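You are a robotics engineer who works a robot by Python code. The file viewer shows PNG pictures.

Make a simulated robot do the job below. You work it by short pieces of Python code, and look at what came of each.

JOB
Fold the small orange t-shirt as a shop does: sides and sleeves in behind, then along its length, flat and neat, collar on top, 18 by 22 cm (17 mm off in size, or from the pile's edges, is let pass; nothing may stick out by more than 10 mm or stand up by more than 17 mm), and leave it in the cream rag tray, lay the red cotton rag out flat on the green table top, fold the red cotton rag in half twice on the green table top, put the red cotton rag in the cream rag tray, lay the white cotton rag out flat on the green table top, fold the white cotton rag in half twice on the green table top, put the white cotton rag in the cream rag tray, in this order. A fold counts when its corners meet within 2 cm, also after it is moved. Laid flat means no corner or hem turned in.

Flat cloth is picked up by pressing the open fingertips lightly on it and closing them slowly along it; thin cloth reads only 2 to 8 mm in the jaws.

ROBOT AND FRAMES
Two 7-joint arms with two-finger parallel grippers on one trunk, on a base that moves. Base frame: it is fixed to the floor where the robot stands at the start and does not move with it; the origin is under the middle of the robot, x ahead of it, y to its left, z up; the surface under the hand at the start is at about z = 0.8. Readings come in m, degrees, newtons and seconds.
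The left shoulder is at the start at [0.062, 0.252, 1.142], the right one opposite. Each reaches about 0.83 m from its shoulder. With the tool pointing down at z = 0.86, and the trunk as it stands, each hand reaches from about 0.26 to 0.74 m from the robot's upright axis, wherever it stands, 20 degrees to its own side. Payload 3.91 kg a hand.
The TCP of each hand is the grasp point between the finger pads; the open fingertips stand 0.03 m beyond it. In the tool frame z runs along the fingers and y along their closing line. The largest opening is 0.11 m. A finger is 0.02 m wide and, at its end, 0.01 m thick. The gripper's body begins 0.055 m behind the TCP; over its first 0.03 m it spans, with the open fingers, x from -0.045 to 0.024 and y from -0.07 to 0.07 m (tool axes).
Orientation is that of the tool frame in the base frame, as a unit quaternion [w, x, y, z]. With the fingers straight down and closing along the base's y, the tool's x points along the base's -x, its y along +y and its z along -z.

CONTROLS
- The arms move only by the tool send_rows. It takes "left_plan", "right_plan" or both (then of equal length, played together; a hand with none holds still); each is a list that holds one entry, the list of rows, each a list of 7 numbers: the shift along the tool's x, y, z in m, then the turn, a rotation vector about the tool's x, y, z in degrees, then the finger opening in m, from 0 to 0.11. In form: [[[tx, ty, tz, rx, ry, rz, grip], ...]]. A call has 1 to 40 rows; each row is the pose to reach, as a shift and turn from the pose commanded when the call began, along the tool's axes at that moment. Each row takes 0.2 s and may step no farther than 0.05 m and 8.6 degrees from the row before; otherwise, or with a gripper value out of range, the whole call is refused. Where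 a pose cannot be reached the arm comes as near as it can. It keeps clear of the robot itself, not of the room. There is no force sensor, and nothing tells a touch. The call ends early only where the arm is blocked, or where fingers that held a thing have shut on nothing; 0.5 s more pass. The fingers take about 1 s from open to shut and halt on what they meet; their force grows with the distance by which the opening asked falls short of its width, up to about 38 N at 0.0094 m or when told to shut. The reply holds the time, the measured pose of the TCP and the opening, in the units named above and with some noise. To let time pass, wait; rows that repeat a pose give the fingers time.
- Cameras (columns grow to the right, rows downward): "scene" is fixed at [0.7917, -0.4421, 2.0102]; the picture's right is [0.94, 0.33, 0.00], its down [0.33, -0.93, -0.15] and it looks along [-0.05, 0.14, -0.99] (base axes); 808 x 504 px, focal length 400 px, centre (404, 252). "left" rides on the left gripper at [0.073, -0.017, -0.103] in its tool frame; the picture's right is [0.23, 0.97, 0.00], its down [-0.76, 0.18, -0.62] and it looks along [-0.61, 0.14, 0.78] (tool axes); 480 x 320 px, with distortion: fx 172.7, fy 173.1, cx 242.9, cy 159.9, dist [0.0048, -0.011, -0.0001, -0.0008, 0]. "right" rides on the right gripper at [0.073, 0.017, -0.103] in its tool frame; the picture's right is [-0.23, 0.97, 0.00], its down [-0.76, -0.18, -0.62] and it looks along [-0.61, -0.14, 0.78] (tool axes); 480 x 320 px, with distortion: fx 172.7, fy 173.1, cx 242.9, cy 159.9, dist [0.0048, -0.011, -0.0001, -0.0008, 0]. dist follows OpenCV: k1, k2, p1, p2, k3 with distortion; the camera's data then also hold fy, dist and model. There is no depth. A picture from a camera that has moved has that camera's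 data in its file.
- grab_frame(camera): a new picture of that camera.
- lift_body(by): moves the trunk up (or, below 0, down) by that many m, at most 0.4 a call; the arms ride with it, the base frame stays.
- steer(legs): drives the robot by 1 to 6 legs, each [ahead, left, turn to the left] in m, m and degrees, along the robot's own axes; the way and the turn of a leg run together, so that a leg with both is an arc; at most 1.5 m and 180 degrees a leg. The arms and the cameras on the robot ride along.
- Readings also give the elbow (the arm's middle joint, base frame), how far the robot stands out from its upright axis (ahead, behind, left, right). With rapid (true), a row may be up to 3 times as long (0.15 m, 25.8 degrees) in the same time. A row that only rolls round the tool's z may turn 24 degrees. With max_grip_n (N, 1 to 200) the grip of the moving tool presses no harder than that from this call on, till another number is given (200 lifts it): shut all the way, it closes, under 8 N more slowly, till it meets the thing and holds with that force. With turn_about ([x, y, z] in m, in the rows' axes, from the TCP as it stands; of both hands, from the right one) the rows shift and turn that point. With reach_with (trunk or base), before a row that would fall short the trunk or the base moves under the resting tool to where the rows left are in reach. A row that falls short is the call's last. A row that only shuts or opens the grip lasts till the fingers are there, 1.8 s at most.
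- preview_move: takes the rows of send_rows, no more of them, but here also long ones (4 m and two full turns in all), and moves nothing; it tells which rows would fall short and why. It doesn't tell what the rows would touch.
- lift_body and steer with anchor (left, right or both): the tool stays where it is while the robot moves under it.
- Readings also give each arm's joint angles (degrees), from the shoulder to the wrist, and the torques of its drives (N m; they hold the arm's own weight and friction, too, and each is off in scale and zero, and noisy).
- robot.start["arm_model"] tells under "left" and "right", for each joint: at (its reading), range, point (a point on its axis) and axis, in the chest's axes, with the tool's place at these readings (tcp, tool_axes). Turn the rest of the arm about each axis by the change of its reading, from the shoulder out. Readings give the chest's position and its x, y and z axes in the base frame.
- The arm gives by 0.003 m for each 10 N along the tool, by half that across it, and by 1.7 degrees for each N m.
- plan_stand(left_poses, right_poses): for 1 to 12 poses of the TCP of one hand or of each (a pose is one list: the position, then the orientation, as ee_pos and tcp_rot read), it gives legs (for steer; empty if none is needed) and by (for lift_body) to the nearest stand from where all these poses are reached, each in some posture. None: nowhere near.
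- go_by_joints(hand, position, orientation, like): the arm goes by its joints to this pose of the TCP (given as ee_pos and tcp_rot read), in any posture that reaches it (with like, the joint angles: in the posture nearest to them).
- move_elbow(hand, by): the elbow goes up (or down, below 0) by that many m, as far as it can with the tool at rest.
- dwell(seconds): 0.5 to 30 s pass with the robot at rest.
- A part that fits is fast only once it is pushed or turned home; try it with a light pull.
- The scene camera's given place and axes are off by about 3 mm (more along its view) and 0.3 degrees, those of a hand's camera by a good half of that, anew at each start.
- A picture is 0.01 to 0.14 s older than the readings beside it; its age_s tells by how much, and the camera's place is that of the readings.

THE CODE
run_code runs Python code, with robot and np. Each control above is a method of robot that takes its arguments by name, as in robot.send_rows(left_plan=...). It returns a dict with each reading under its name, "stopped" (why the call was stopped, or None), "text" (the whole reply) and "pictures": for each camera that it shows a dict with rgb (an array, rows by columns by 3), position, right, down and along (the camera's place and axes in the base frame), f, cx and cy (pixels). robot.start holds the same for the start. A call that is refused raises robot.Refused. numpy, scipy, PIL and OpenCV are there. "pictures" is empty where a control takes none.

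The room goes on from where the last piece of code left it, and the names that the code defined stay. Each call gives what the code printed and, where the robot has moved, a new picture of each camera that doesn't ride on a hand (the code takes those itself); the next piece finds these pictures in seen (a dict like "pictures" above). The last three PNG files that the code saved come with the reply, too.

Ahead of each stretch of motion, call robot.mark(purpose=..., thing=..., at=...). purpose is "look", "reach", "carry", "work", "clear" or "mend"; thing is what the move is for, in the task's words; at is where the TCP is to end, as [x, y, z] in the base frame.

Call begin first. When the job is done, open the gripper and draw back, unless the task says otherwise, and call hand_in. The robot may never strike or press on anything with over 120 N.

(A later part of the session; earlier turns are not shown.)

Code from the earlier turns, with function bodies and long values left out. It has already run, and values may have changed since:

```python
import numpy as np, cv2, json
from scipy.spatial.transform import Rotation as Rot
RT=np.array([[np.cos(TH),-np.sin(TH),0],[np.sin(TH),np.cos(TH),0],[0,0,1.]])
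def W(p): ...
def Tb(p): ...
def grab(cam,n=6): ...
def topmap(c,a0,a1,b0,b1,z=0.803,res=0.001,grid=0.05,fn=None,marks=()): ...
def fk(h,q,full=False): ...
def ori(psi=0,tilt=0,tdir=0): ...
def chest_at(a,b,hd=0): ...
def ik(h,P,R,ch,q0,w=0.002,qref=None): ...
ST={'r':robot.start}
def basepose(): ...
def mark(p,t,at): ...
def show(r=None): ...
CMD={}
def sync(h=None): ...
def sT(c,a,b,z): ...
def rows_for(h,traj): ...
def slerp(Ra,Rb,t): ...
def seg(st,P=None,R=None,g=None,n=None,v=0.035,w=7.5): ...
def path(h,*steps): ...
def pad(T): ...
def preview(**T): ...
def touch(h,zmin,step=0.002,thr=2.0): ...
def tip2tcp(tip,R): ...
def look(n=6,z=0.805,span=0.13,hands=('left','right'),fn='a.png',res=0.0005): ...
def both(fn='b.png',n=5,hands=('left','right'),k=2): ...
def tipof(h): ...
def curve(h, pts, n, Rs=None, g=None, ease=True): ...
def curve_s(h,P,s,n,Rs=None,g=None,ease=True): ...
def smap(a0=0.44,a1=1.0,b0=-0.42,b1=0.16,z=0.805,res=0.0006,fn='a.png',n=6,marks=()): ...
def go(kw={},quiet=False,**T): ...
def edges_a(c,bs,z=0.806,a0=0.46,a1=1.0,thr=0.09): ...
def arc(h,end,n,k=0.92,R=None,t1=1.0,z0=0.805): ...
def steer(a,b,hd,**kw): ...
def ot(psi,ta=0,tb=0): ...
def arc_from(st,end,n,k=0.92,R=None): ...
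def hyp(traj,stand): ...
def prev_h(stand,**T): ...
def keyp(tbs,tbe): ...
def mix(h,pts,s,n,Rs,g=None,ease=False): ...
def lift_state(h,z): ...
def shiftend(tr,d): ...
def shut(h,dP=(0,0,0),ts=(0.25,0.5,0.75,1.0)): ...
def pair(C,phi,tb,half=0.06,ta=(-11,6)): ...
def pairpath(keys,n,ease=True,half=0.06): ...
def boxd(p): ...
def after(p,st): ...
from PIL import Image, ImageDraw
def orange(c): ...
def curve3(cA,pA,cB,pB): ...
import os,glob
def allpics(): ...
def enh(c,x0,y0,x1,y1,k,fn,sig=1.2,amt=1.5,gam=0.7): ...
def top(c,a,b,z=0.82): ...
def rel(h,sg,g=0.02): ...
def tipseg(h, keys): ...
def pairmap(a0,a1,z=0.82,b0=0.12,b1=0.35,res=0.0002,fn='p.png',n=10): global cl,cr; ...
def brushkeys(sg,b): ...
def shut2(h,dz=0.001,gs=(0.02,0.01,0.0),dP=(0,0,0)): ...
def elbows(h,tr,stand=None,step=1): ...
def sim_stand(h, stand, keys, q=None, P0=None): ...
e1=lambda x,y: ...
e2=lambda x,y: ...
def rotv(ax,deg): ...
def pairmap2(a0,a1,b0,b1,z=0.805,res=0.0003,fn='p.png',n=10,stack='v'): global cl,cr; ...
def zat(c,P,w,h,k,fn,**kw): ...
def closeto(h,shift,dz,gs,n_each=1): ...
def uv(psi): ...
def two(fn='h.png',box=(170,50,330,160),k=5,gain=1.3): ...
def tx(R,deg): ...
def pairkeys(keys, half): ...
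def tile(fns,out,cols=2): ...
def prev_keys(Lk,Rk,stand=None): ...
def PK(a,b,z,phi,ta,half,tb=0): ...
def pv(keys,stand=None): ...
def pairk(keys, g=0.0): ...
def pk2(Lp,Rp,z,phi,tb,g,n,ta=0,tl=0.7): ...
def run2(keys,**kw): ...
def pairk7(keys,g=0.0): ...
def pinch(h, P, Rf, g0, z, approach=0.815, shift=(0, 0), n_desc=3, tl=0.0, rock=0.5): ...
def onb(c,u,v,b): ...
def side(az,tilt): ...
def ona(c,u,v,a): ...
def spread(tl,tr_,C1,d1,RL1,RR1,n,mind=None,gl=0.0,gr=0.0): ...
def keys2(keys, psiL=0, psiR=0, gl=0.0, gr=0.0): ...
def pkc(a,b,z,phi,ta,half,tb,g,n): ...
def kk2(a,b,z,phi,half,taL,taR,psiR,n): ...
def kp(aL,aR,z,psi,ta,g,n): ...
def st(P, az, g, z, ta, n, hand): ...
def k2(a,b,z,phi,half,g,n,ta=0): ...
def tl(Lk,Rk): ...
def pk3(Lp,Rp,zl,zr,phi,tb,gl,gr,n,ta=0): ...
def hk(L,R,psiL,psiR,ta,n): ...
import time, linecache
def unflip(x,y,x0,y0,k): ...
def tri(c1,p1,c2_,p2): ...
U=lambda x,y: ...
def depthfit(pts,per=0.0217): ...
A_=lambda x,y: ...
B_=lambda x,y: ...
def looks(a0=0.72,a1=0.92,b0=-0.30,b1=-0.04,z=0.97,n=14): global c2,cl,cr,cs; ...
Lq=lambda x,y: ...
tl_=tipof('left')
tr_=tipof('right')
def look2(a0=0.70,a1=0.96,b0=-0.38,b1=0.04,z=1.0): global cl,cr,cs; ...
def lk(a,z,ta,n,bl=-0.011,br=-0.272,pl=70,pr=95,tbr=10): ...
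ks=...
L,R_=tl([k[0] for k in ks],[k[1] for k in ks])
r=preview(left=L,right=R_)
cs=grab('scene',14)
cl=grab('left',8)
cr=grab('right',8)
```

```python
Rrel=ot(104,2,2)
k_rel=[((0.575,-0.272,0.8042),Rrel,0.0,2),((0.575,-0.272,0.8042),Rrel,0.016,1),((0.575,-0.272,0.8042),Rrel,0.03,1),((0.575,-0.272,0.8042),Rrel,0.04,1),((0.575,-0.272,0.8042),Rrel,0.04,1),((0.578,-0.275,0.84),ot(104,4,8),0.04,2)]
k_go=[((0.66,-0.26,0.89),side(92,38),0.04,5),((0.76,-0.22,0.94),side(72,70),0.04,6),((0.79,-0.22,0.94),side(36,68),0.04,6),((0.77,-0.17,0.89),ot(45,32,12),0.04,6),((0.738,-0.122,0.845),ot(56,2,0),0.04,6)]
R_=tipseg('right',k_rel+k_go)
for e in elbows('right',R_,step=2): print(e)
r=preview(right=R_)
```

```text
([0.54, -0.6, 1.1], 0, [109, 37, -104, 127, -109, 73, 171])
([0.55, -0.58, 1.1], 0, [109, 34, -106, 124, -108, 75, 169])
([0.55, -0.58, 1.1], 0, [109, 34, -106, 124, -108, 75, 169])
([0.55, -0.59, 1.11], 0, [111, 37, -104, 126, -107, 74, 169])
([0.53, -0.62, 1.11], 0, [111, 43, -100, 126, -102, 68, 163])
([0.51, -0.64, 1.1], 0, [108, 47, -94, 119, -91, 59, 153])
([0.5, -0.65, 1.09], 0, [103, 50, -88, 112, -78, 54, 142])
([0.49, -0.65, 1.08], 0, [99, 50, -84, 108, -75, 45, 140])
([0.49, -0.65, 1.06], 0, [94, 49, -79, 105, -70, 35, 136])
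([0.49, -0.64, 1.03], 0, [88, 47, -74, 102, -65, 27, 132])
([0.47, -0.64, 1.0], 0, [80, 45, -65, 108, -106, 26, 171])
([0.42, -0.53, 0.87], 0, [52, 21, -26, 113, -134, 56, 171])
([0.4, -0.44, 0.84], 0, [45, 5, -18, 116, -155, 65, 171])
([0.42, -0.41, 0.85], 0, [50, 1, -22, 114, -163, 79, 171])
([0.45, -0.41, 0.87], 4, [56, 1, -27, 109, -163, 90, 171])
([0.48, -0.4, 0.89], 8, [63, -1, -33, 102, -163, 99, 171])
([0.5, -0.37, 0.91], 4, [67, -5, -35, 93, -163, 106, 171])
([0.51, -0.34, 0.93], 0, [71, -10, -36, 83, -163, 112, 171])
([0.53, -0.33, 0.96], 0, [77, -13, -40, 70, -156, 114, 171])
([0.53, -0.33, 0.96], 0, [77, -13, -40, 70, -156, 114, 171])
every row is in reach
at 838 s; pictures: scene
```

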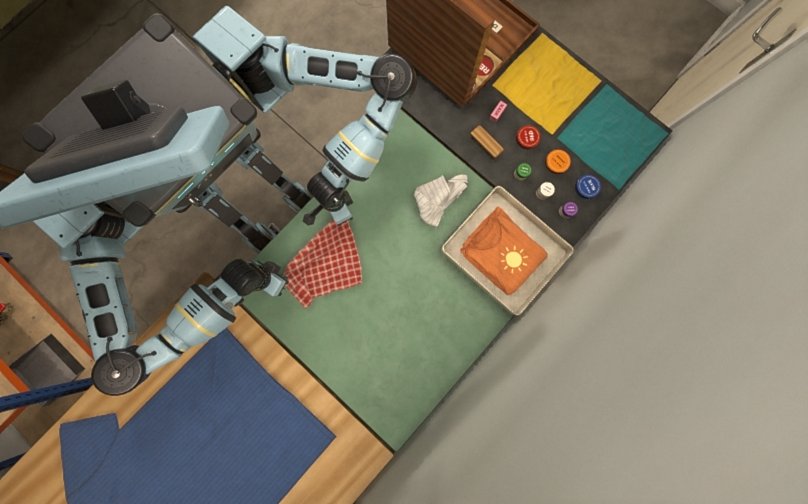

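```python
R_=tipseg('right',k_rel)
r=preview(right=R_)
if 'every row' in r['text']:
    mark('clear','red cotton rag',(0.578,-0.275,0.87))
    go(right=R_)
from scipy.interpolate import CubicSpline, PchipInterpolator
def jpath(h,Ws,g,maxdeg=7.8,maxd=0.04):
    ch=chest_at(*basepose()); cp,cR=ch
    Ws=np.array(Ws,float); sp=PchipInterpolator(np.arange(len(Ws)),Ws)
    ss=np.linspace(0,len(Ws)-1,600); poses=[]
    for s in ss:
        p,r_=fk(h,sp(s)); poses.append((cR@p+cp,cR@r_))
    # offset so that start equals CMD
    dp=CMD[h][0]-poses[0][0]; dR=CMD[h][1]@poses[0][1].T
    out=[]; last=(CMD[h][0],CMD[h][1]); prev=None
    for i,(p,R) in enumerate(poses):
        f=max(0,1-i/150); p=p+dp*f; R=Rot.from_rotvec(Rot.from_matrix(dR).as_rotvec()*f).as_matrix()@R
        d=np.linalg.norm(p-last[0]); an=np.degrees(np.linalg.norm(Rot.from_matrix(last[1].T@R).as_rotvec()))
        if d>maxd or an>maxdeg or i==len(poses)-1: out.append([p,R,g]); last=(p,R)
    return out
q0=np.array(ST['r']['right_joint angles'])
Rend=ot(56,2,0); Pend=tip2tcp(np.array([0.738,-0.122,0.85]),Rend)
qe,err,deg,pts=ik('right',Pend,Rend,chest_at(*basepose()),np.array([125,25,-115,95,65,-65,35.])); print(qe.round(),err,deg,pts[3])
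Ws=[q0,[116,36,-110,112,-65,40,128],[122,33,-115,102,-15,10,85],[124,30,-115,98,15,-15,62],[126,27,-115,96,50,-48,45],qe]
T=jpath('right',Ws,0.04); print(len(T))
for p,R,g in T[::2]: print((p+0.03*R[:,2]).round(3),R[:,2].round(2),'cam',(p+R@np.array([0.073,0.017,-0.103])).round(3))
for e in elbows('right',T,step=2): print(e)
r=preview(right=T)
```

```text
every row is in reach
right t 845.1 tip [ 0.579  -0.275   0.8405] err mm [ 1.  -0.1  0.5] deg [ 0.1 -0.   0.1] open 0.0401 q [ 110   39 -102  128 -108   72  167] tq [11.44, -0.09, 6.79, 0.51]
[ 115.    1. -102.   70.   91.  -78.   14.] 2.280216256454923e-05 0.009498012054044653 [ 0.5962 -0.3935  1.1297]
24
[ 0.572 -0.259  0.835] [-0.04  0.22 -0.98] cam [ 0.582 -0.361  0.948]
[ 0.573 -0.218  0.842] [-0.19  0.42 -0.89] cam [ 0.604 -0.341  0.927]
[ 0.597 -0.173  0.87 ] [-0.22  0.65 -0.73] cam [ 0.628 -0.315  0.917]
[ 0.649 -0.14   0.909] [-0.09  0.82 -0.56] cam [ 0.66  -0.292  0.922]
[ 0.72  -0.128  0.946] [ 0.14  0.89 -0.43] cam [ 0.699 -0.279  0.935]
[ 0.79  -0.135  0.969] [ 0.4   0.84 -0.37] cam [ 0.733 -0.275  0.95 ]
[ 0.844 -0.162  0.969] [ 0.61  0.67 -0.41] cam [ 0.752 -0.284  0.956]
[ 0.87  -0.203  0.953] [ 0.72  0.46 -0.52] cam [ 0.751 -0.299  0.96 ]
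[ 0.869 -0.244  0.927] [ 0.7   0.24 -0.67] cam [ 0.736 -0.312  0.963]
[ 0.845 -0.257  0.894] [ 0.56  0.06 -0.82] cam [ 0.719 -0.304  0.965]
[ 0.806 -0.205  0.867] [ 0.34 -0.02 -0.94] cam [ 0.704 -0.246  0.972]
[ 0.753 -0.138  0.852] [ 0.09 -0.01 -1.  ] cam [ 0.684 -0.186  0.979]
([0.54, -0.61, 1.1], 0, [109, 40, -100, 125, -100, 69, 160])
([0.53, -0.61, 1.08], 0, [103, 39, -94, 118, -87, 62, 145])
([0.53, -0.6, 1.05], 0, [97, 38, -87, 111, -78, 54, 134])
([0.53, -0.59, 1.04], 0, [93, 37, -80, 106, -74, 44, 128])
([0.53, -0.59, 1.03], 0, [93, 36, -77, 102, -80, 33, 132])
([0.53, -0.58, 1.03], 0, [91, 33, -72, 100, -106, 29, 155])
([0.53, -0.55, 0.99], 0, [83, 28, -58, 98, -132, 42, 171])
([0.51, -0.5, 0.94], 0, [73, 18, -41, 97, -149, 63, 171])
([0.51, -0.47, 0.92], 0, [70, 12, -34, 96, -161, 80, 171])
([0.52, -0.45, 0.93], 1, [72, 8, -36, 92, -163, 95, 171])
([0.53, -0.39, 0.94], 1, [75, -1, -39, 82, -163, 107, 171])
([0.53, -0.34, 0.95], 0, [77, -11, -39, 72, -158, 114, 171])
([0.53, -0.33, 0.96], 2, [78, -12, -40, 70, -155, 114, 171])
every row is in reach
at 845 s; pictures: scene
```

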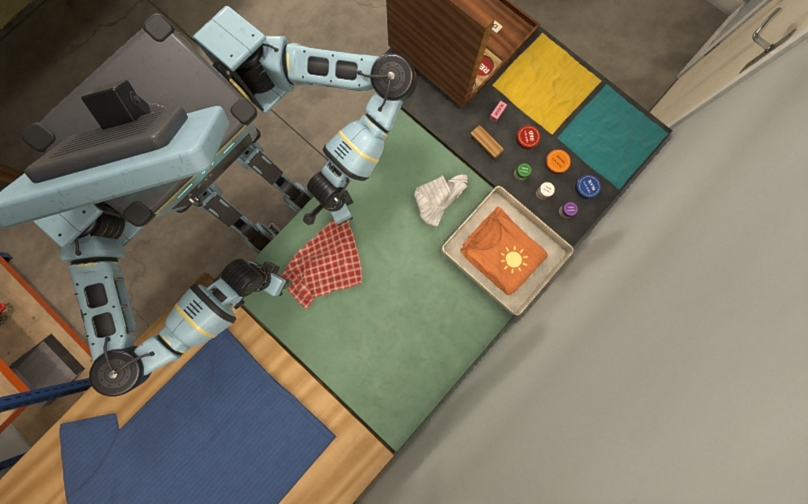

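```python
T1=T[:10]
r=preview(right=T1)
if 'every row' in r['text']:
    mark('reach','red cotton rag',(0.738,-0.122,0.88))
    go(right=T1)
q0=np.array(ST['r']['right_joint angles']); print(q0,Tb(ST['r']['right_elbow']) if 'right_elbow' in ST['r'] else [k for k in ST['r']])
def showT(T,step=2):
    for p,R,g in T[::step]+[T[-1]]: print((p+0.03*R[:,2]).round(3),R[:,2].round(2),'cam',(p+R@np.array([0.073,0.017,-0.103])).round(3))
s=q0[4]+q0[6]
qa=q0.copy(); qa[4]=q0[4]*0.6; qa[5]=0; qa[6]=s-qa[4]
qb=q0.copy(); qb[4]=10; qb[5]=-25; qb[6]=s-20; qb[0]+=5; qb[2]-=5
qc=(qb+qe)/2; qc[4]=60; qc[5]=-55
T2=jpath('right',[q0,qa,qb,qc,qe],0.04); showT(T2)
for e in elbows('right',T2,step=2): print(e)
r=preview(right=T2)
```

```text
every row is in reach
right t 847.5 tip [ 0.7564 -0.1291  0.96  ] err mm [ 0.7 -0.3 -0.2] deg [ 0.   0.1 -0. ] open 0.0401 q [ 97  35 -83 100 -86  24 140] tq [14.77, 1.15, 8.31, 1.45]
[ 96.8  34.8 -82.6  99.9 -85.7  23.7 140.3] [ 0.537  -0.5862  1.0592]
[ 0.761 -0.119  0.985] [ 0.29  0.92 -0.26] cam [ 0.722 -0.262  0.948]
[ 0.79  -0.121  1.029] [ 0.42  0.91 -0.03] cam [ 0.74  -0.246  0.958]
[ 0.827 -0.142  1.038] [0.59 0.81 0.  ] cam [ 0.766 -0.261  0.966]
[ 0.855 -0.167  1.008] [ 0.71  0.69 -0.16] cam [ 0.774 -0.288  0.962]
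[ 0.864 -0.183  0.966] [ 0.73  0.57 -0.36] cam [ 0.76  -0.293  0.948]
[ 0.862 -0.174  0.921] [ 0.67  0.47 -0.57] cam [ 0.746 -0.273  0.937]
[ 0.841 -0.157  0.881] [ 0.53  0.36 -0.77] cam [ 0.728 -0.243  0.935]
[ 0.805 -0.144  0.854] [ 0.34  0.23 -0.91] cam [ 0.707 -0.218  0.945]
[ 0.759 -0.131  0.846] [ 0.13  0.08 -0.99] cam [ 0.687 -0.19   0.967]
[ 0.738 -0.123  0.85 ] [ 0.04 -0.   -1.  ] cam [ 0.678 -0.174  0.981]
([0.53, -0.58, 1.04], 0, [94, 35, -78, 101, -82, 20, 136])
([0.53, -0.58, 1.03], 0, [92, 34, -76, 100, -87, 5, 138])
([0.51, -0.54, 0.95], 0, [74, 26, -51, 100, -127, 20, 152])
([0.5, -0.53, 0.94], 0, [72, 24, -47, 100, -144, 33, 157])
([0.51, -0.52, 0.94], 0, [72, 22, -46, 99, -148, 48, 166])
([0.51, -0.48, 0.93], 0, [73, 15, -44, 94, -150, 63, 171])
([0.52, -0.43, 0.92], 0, [72, 4, -39, 87, -154, 79, 171])
([0.52, -0.38, 0.93], 0, [73, -3, -38, 81, -156, 95, 171])
([0.52, -0.34, 0.95], 0, [75, -10, -38, 74, -157, 109, 171])
([0.53, -0.33, 0.96], 2, [78, -12, -40, 70, -155, 114, 171])
every row is in reach
at 847 s; pictures: scene
```

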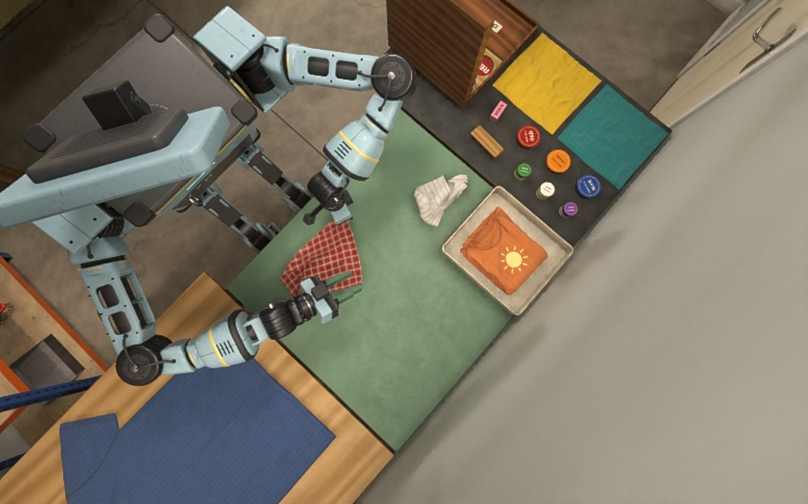

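```python
ch=chest_at(*basepose()); cp,cR=ch
Rm=ot(56,30,22); Pm=tip2tcp(np.array([0.775,-0.15,0.94]),Rm)
qm,err,deg,pts=ik('right',Pm,Rm,ch,np.array([115,22,-100,95,75,-45,-5.])); print(qm.round(),err,deg,pts[3])
for s in np.linspace(0,1,9):
    p,r_,pts=fk('right',q0+(qm-q0)*s,True); p=cR@p+cp; R=cR@r_
    print((p+0.03*R[:,2]).round(3),R[:,2].round(2),'cam',(p+R@np.array([0.073,0.017,-0.103])).round(3),'elb',(cR@pts[3]+cp).round(2))
def R2q(R): 
    q=Rot.from_matrix(RT@R).as_quat(); return [float(q[3]),float(q[0]),float(q[1]),float(q[2])]
print(R2q(CMD['right'][1]),ST['r']['right_tcp_rot'])
```

```text
[117.  23. -96. 102.  61. -59.  32.] 1.3820459297993613e-05 0.00857918011755928 [ 0.5803 -0.5232  1.1447]
[ 0.756 -0.126  0.948] [ 0.27  0.88 -0.39] cam [ 0.717 -0.273  0.932] elb [ 0.54 -0.58  1.05]
[ 0.753 -0.099  1.001] [ 0.26  0.94 -0.2 ] cam [ 0.716 -0.24   0.955] elb [ 0.55 -0.58  1.06]
[ 0.765 -0.087  1.045] [ 0.33  0.94 -0.05] cam [ 0.72  -0.216  0.977] elb [ 0.55 -0.57  1.07]
[ 0.788 -0.086  1.071] [0.45 0.9  0.02] cam [ 0.726 -0.202  0.994] elb [ 0.56 -0.56  1.08]
[ 0.813 -0.091  1.075] [ 0.58  0.82 -0.01] cam [ 0.73  -0.197  1.002] elb [ 0.56 -0.55  1.09]
[ 0.832 -0.101  1.056] [ 0.68  0.72 -0.14] cam [ 0.728 -0.2    1.002] elb [ 0.57 -0.55  1.11]
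[ 0.835 -0.115  1.022] [ 0.71  0.61 -0.35] cam [ 0.717 -0.209  0.997] elb [ 0.57 -0.54  1.12]
[ 0.816 -0.131  0.979] [ 0.65  0.49 -0.58] cam [ 0.695 -0.223  0.995] elb [ 0.58 -0.53  1.13]
[ 0.775 -0.15   0.94 ] [ 0.49  0.36 -0.8 ] cam [ 0.667 -0.24   1.001] elb [ 0.58 -0.52  1.14]
[0.5308028823125622, -0.46430262553010165, 0.6926035933779486, 0.15156396172733] [0.531, -0.464, 0.693, 0.152]
at 847 s; pictures: none, as the robot has not moved
```

```python
ST['r']=robot.go_by_joints(hand='right',position=[float(x) for x in W(Pm)],orientation=R2q(Rm),like=[float(x) for x in qm]); sync('right'); show()
if ST['r']['right_joint angles'][5]<0:
    R_=tipseg('right',[((0.738,-0.122,0.845),ot(54,1,0),0.04,6)])
    r=preview(right=R_)
    if 'every row' in r['text']:
        go(right=R_)
        cr=grab('right',10); topmap(cr,0.66,0.78,-0.20,-0.05,z=0.805,res=0.00016,grid=0.01,fn='c.png')
        Image.fromarray(cr['rgb'][:230]).resize((1200,575),Image.BICUBIC).save('b.png')
```

```text
t 851.7 stopped None base [ 0.2   -0.167  0.1  ] chest [ 0.243 -0.169  1.157]
  left [ 0.5721 -0.0115  0.8548] z [ 0.08 -0.   -1.  ] x [-0.34 -0.94 -0.03] open 0.0017 q [123.2, 38.7, -119.8, 130.0, 72.6, -67.2, 164.1] elb [0.54 0.27 1.17]
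  right [ 0.7602 -0.1603  0.964 ] z [ 0.49  0.36 -0.8 ] x [-0.4  -0.72 -0.57] open 0.0401 q [114.0, 22.9, -93.6, 101.7, 59.4, -60.2, 31.3] elb [ 0.58 -0.52  1.14]
every row is in reach
right t 853.4 tip [ 0.7383 -0.1221  0.844 ] err mm [ 0.4 -0.2 -1. ] deg [0.2 0.2 0.1] open 0.0401 q [109   0 -96  67  86 -82  14] tq [16.22, -0.88, 6.94, 0.05]
at 853 s; pictures: scene, c.png, b.png
```

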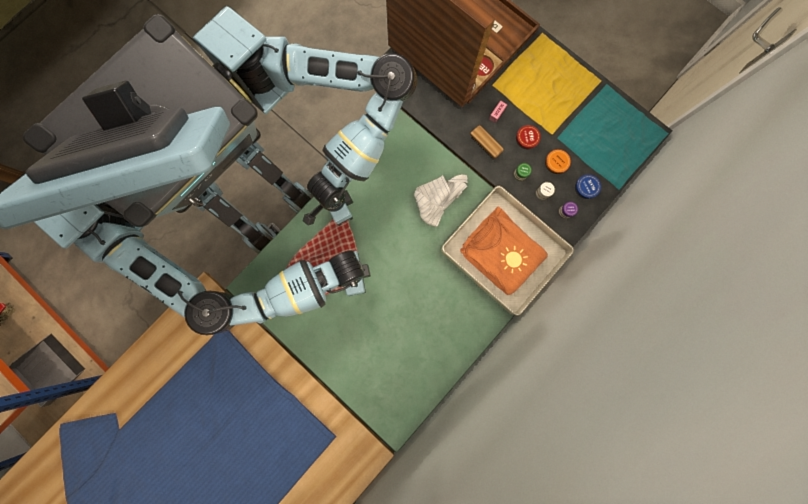

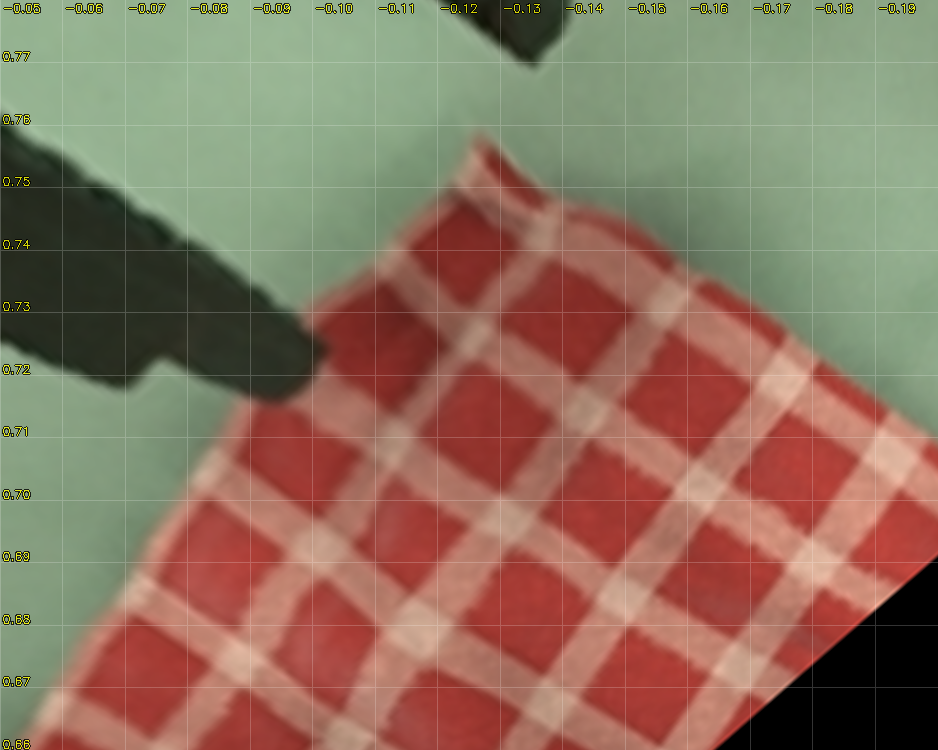

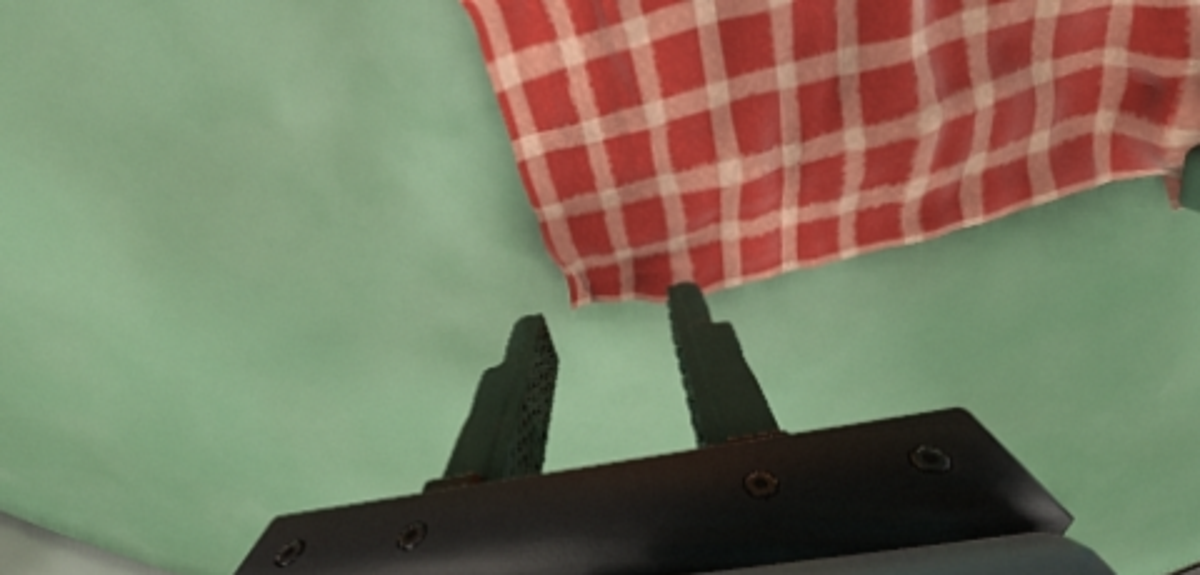

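```python
mark('reach','red cotton rag',(0.726,-0.119,0.832))
R_=pinch('right',(0.726,-0.119),ot(51,0,0),0.04,0.802,approach=0.815,n_desc=2,rock=0.0)
r=preview(right=R_)
if 'every row' in r['text']:
    go(right=R_)
    cr=grab('right',6); Image.fromarray(cr['rgb'][:200,100:400]).resize((1200,800),Image.BICUBIC).save('b.png')
```

```text
every row is in reach
right t 866.4 tip [ 0.7263 -0.1184  0.8036] err mm [0.4 0.6 1.6] deg [0.  0.2 0. ] open 0.0019 q [106  -1 -98  66  84 -79  17] tq [14.08, -0.69, 5.52, -0.29]
at 866 s; pictures: scene, b.png
```

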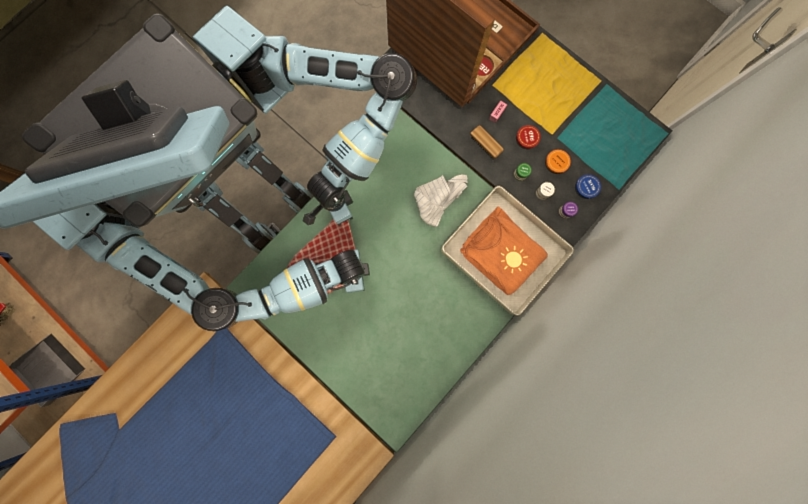

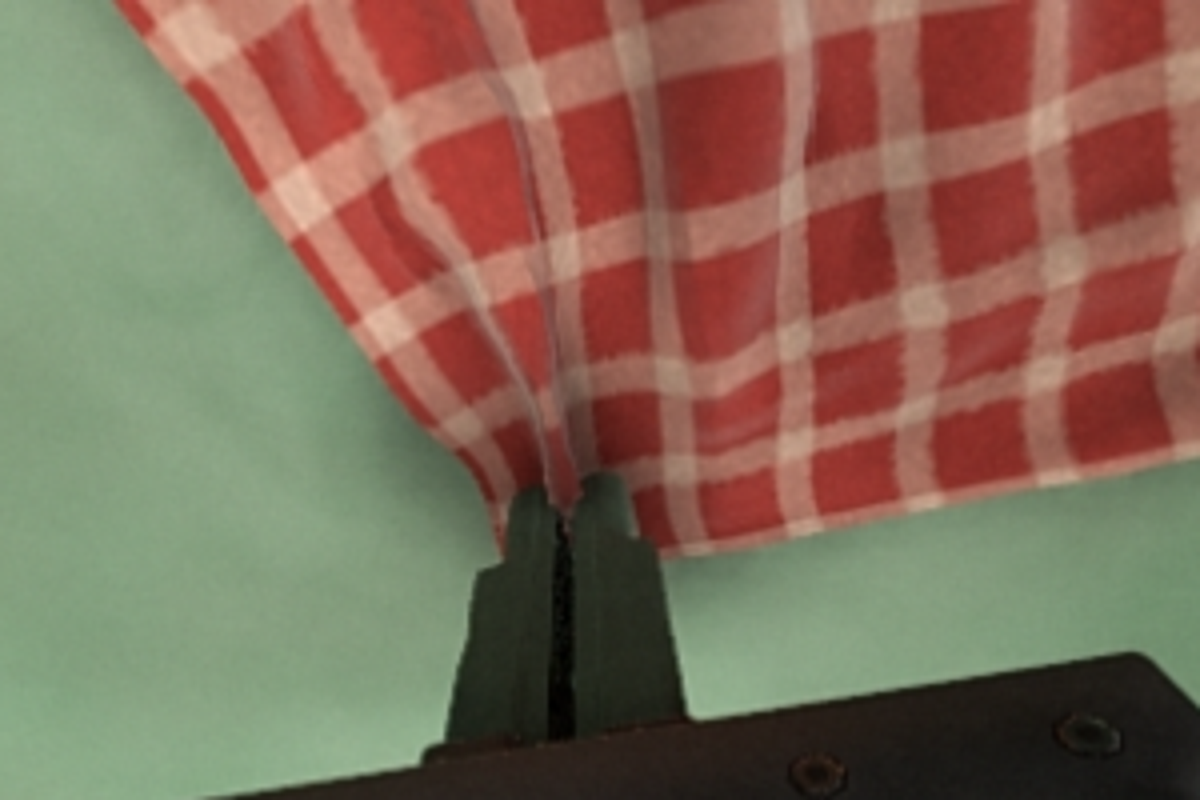

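```python
def kk(a,b,z,phi,ta,half,n,dl=0,dr=0,dz=0,g=0.0):
    yy,ff=uv(phi); T=rotv(-yy,ta) if ta else np.eye(3); C=np.array([a,b,z]); e=np.array([0,0,dz])
    return (C+yy*half+e,T@ori(phi+dl),g,n),(C-yy*half-e,T@ori(phi+dr),g,n)
def ks2(ks): return tl([k[0] for k in ks],[k[1] for k in ks])
ks=[kk(0.655,-0.07,0.86,52,2,0.091,2,dl=10,dz=0.005),kk(0.68,-0.10,0.95,35,10,0.091,4,dl=4),kk(0.74,-0.14,1.04,14,22,0.092,4),kk(0.80,-0.16,1.10,0,30,0.093,4)]
L,R_=ks2(ks); r=preview(left=L,right=R_); print(elbows('left',L,step=5))
if 'every row' in r['text']:
    mark('work','red cotton rag',(0.785,-0.16,1.125))
    go(left=L,right=R_); time.sleep(2.7); look2()
```

```text
every row is in reach
[([0.54, 0.27, 1.18], 0, [127, 38, -117, 129, 80, -69, 157]), ([0.54, 0.25, 1.24], 0, [138, 34, -109, 123, 93, -80, 125]), ([0.54, 0.22, 1.28], 0, [145, 28, -105, 106, 90, -81, 87]), ([0.54, 0.2, 1.29], 0, [145, 26, -103, 95, 88, -77, 70])]
left t 869.9 tip [ 0.8    -0.0666  1.0998] err mm [-0.   0.4 -0.2] deg [-0.2 -0.1  0.2] open 0.0017 q [ 144   26 -104   96   87  -75   70] tq [18.88, 0.31, 7.64, -2.7]
right t 869.9 tip [ 0.8    -0.253   1.0996] err mm [ 0.1  0.  -0.4] deg [-0.1  0.2  0.2] open 0.0019 q [132  24 -88  94  78 -87  69] tq [14.92, 0.79, 7.73, -1.78]
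at 873 s; pictures: scene, c.png, b.png
```

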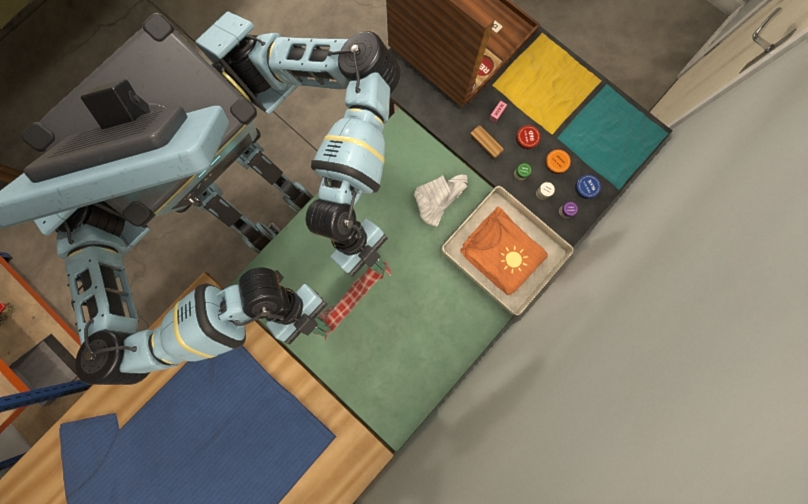

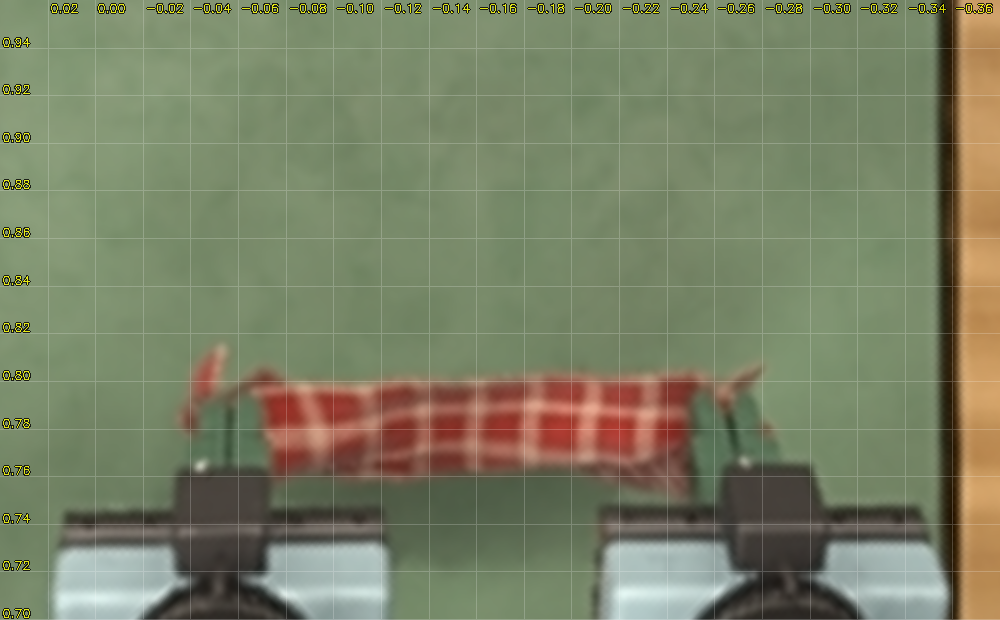

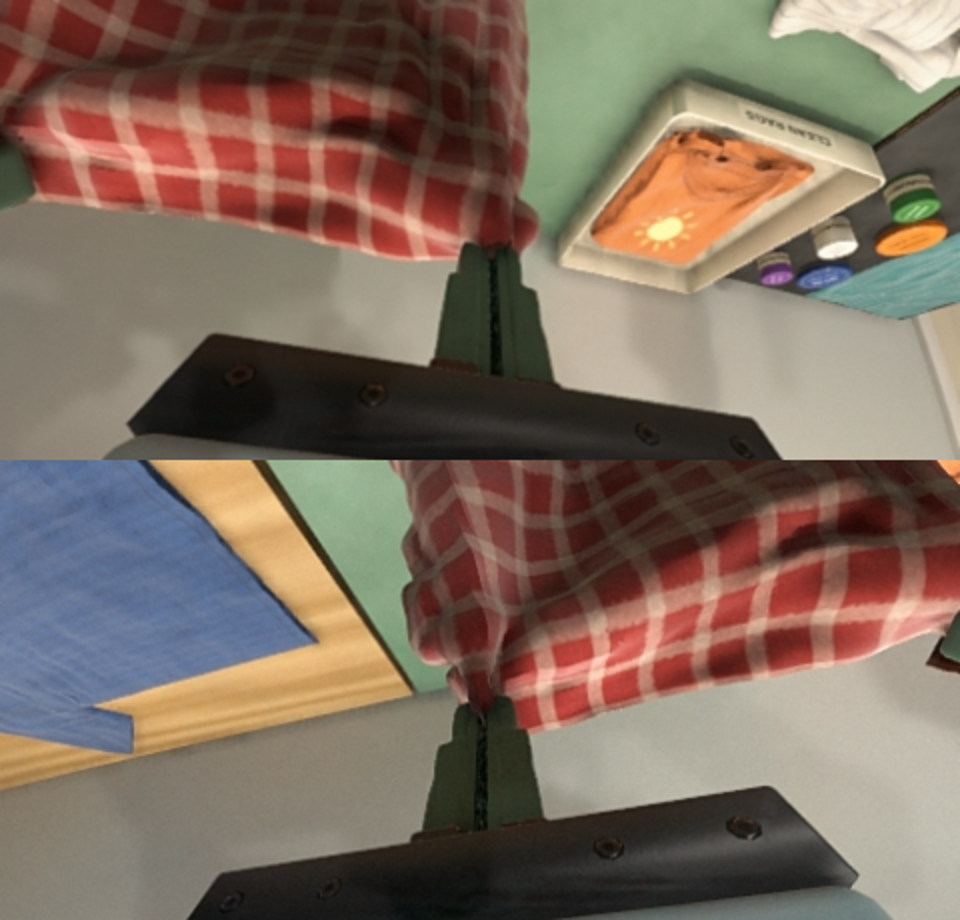

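```python
hh=0.096; hb=-0.165
mark('work','red cotton rag',(0.67,hb,0.99))
L,R_=keys2([(0.83,hb,1.085,0,30,hh,2),(0.83,hb,1.062,0,28,hh,2),(0.795,hb,1.04,0,25,hh,2),(0.755,hb,1.02,0,22,hh,2),(0.715,hb,0.995,0,20,hh,2),(0.68,hb,0.965,0,20,hh,2)])
r=preview(left=L,right=R_)
if 'every row' in r['text']:
    go(left=L,right=R_)
    c=smap(0.58,0.88,-0.34,0.02,z=0.805,res=0.0004,fn='a.png',n=10)
    cl=grab('left',8); cr=grab('right',8)
    Image.fromarray(np.vstack([cl['rgb'][:170],cr['rgb'][:170]])).resize((1200,850),Image.BICUBIC).save('b.png')
```

```text
every row is in reach
left t 876.3 tip [ 0.6791 -0.0696  0.9652] err mm [-0.8 -0.5  0.2] deg [-0.1  0.1  0. ] open 0.0017 q [ 137   30 -110  119   82  -73   91] tq [17.26, 1.31, 7.78, -1.59]
right t 876.3 tip [ 0.6798 -0.261   0.9645] err mm [-0.1 -0.  -0.5] deg [-0.1  0.1  0. ] open 0.0019 q [122  31 -93 118  75 -87  88] tq [13.26, 0.03, 7.98, -1.41]
at 877 s; pictures: scene, a.png, b.png
```

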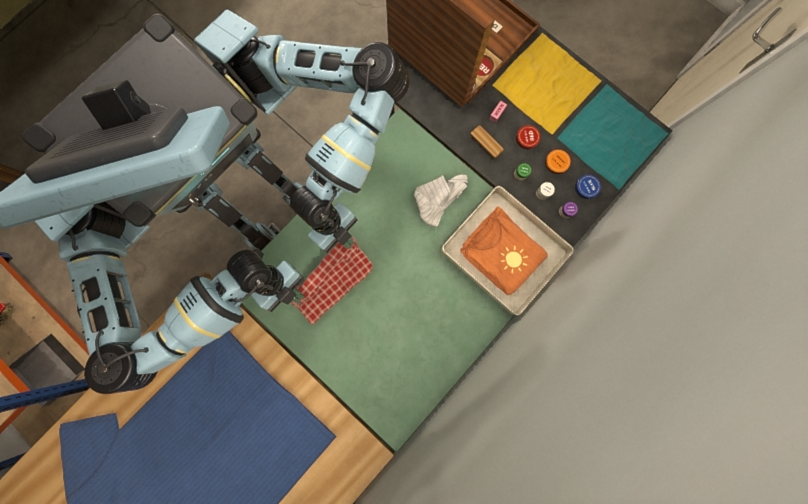

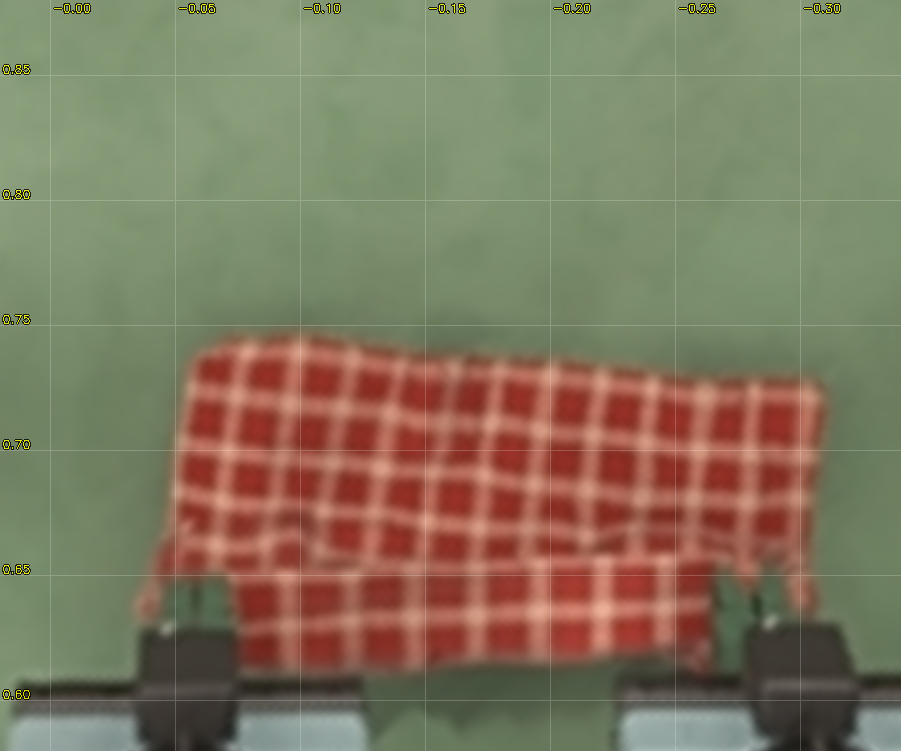

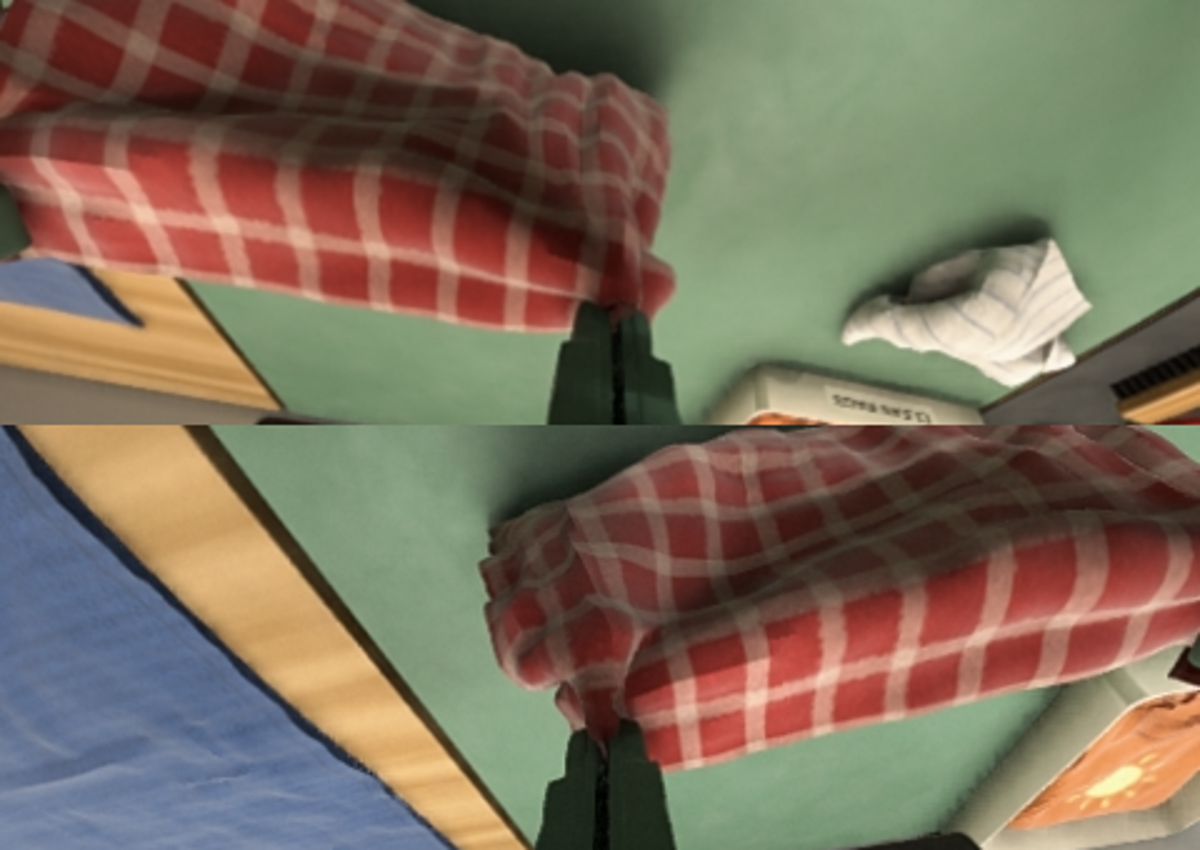

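```python
cs=grab('scene',24)
topmap(cs,0.69,0.76,-0.13,-0.04,z=0.805,res=0.00015,grid=0.01,fn='l2.png'); topmap(cs,0.69,0.76,-0.325,-0.235,z=0.805,res=0.00015,grid=0.01,fn='r2.png'); tile(['l2.png','r2.png'],'h.png'); os.remove('l2.png'); os.remove('r2.png')
```

```text
Traceback (most recent call last):
  File "code345", line 2, in <module>
    topmap(cs,0.69,0.76,-0.13,-0.04,z=0.805,res=0.00015,grid=0.01,fn='l2.png'); topmap(cs,0.69,0.76,-0.325,-0.235,z=0.805,res=0.00015,grid=0.01,fn='r2.png'); tile(['l2.png','r2.png'],'h.png'); os.remove('l2.png'); os.remove('r2.png')
                                                                                                                                                                                                 ~~~~~~~~~^^^^^^^^^^
FileNotFoundError: [Errno 2] No such file or directory: 'l2.png'
at 877 s; pictures: h.png
```

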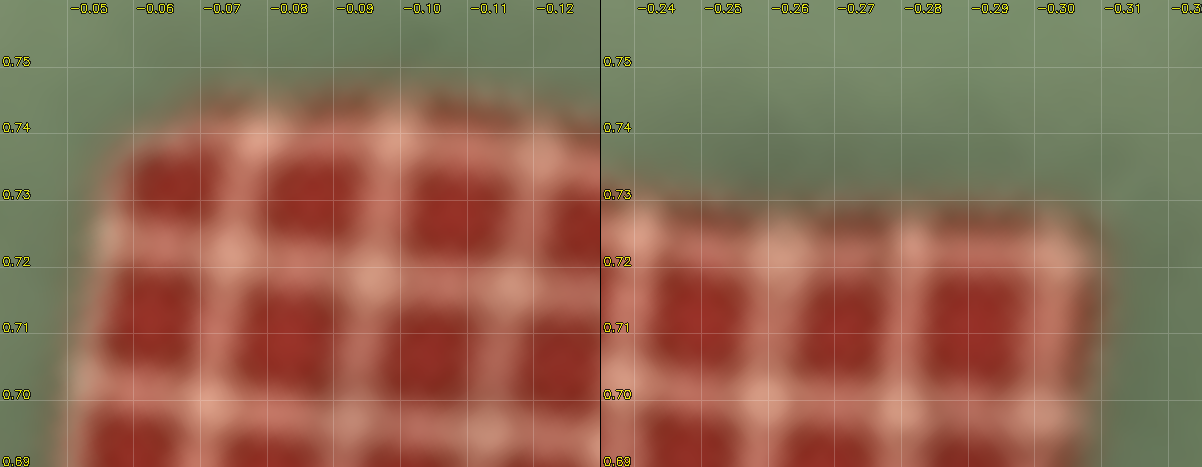

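```python
mark('work','red cotton rag',(0.712,-0.184,0.87))
L,R_=keys2([(0.655,-0.172,0.935,-2,20,hh,2),(0.652,-0.177,0.915,-4,18,hh,2),(0.678,-0.181,0.89,-4.5,12,hh,2),(0.702,-0.184,0.86,-4.5,6,hh,2),(0.710,-0.184,0.846,-4.5,3,hh,2)])
r=preview(left=L,right=R_)
if 'every row' in r['text']:
    go(left=L,right=R_)
    c=smap(0.58,0.82,-0.35,0.01,z=0.805,res=0.0004,fn='a.png',n=10)
    cl=grab('left',12); cr=grab('right',12)
    Image.fromarray(np.vstack([cl['rgb'][:190],cr['rgb'][:190]])).resize((1200,950),Image.BICUBIC).save('b.png')
```

```text
every row is in reach
left t 879.4 tip [ 0.7176 -0.0893  0.8455] err mm [-0.  -0.9 -0.5] deg [-0.2 -0.1 -0.1] open 0.0017 q [ 121   21 -112   93   92  -68   67] tq [20.06, 1.76, 7.1, -0.39]
right t 879.4 tip [ 0.7026 -0.2801  0.8452] err mm [ 0.1 -0.5 -0.8] deg [ 0.  -0.1  0.1] open 0.0019 q [110  29 -97  99  80 -81  76] tq [14.66, 0.95, 7.41, 0.16]
at 879 s; pictures: scene, a.png, b.png
```

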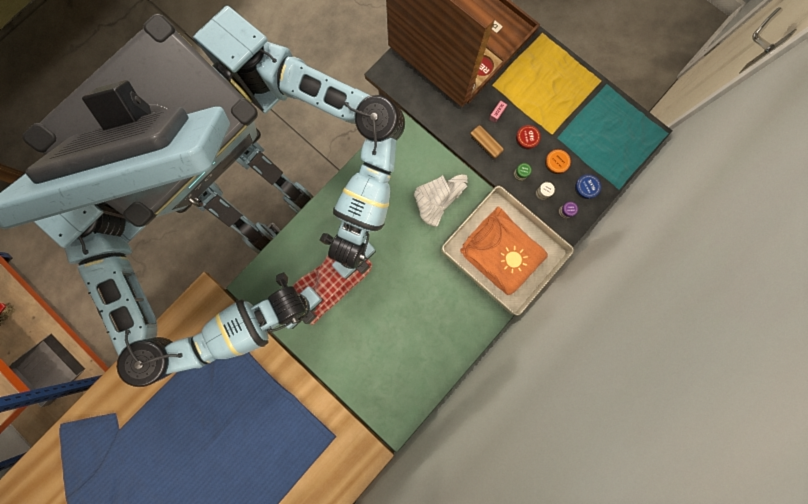

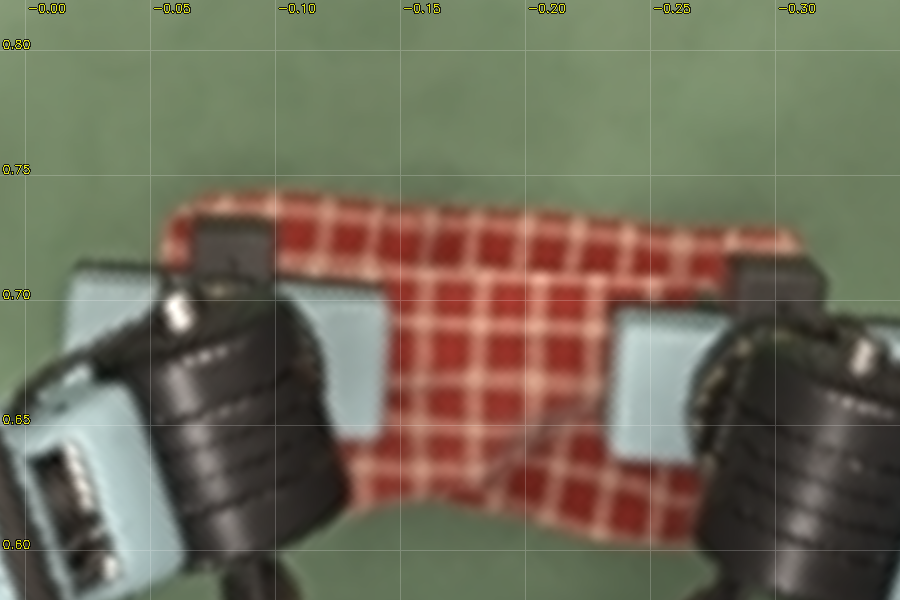

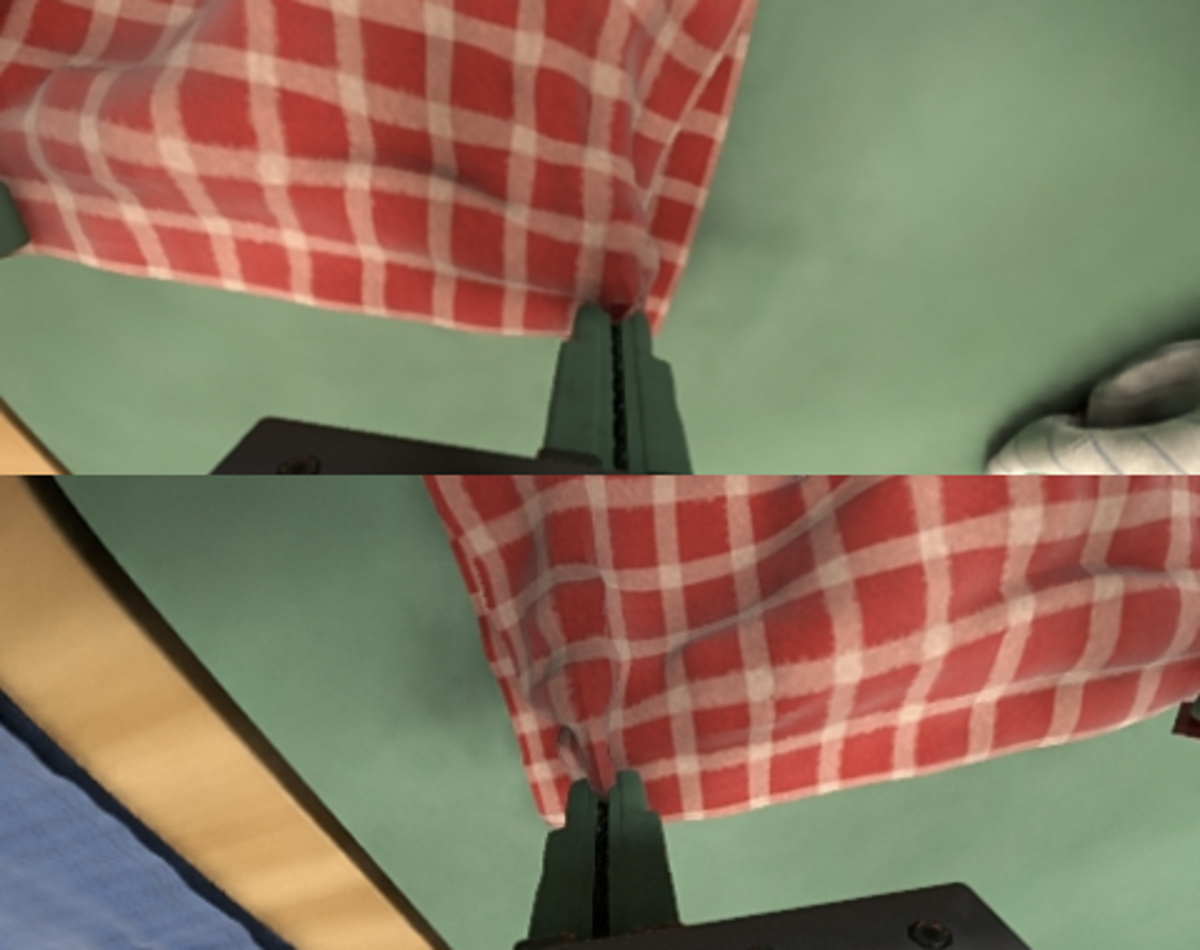

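```python
cb=-0.189; ph=-2.8
mark('work','red cotton rag',(0.724,cb,0.834))
keys=[k2(0.719,-0.187,0.828,-3.5,hh,0,2,2),k2(0.7255,cb,0.812,ph,hh,0,2),k2(0.7245,cb,0.8038,ph,hh,0,2)]
for g in [0.012,0.020,0.028,0.036,0.042]:
    keys.append(k2(0.7245,cb,0.8038,ph,hh+g/2-0.001,g,1))
keys.append(keys[-1])
run2(keys)
mark('clear','red cotton rag',(0.7245,cb,0.88))
run2([k2(0.7245,cb,0.82,ph,hh+0.02,0.042,2),k2(0.7245,cb,0.85,ph,hh+0.02,0.042,2)])
pairmap2(0.62,0.78,-0.35,-0.03,z=0.807,res=0.0003)
```

```text
left t 881.9 tip [ 0.7293 -0.074   0.8044] err mm [-0.8 -0.9  0.6] deg [-0.   0.2 -0.1] open 0.0422 q [ 116   20 -113   86   93  -67   62] tq [19.66, 1.74, 6.18, 0.06]
right t 881.9 tip [ 0.719  -0.3037  0.8043] err mm [0.  0.9 0.5] deg [ 0.4 -0.2  0.1] open 0.0422 q [106  30 -98  92  81 -77  66] tq [13.3, 2.19, 6.35, -0.08]
left t 883.2 tip [ 0.7295 -0.0734  0.85  ] err mm [-0.5 -0.2  0. ] deg [-0.   0.2 -0.1] open 0.0422 q [ 120   22 -110   89   96  -71   62] tq [20.42, 1.18, 7.94, -0.93]
right t 883.2 tip [ 0.7187 -0.3053  0.8496] err mm [-0.1 -0.5 -0.4] deg [0.2 0.  0.1] open 0.042 q [110  31 -96  95  84 -82  67] tq [15.33, -0.33, 8.29, -0.13]
cams [ 0.6564 -0.0852  0.9836] [ 0.6479 -0.2852  0.9825]
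at 883 s; pictures: scene, p.png
```

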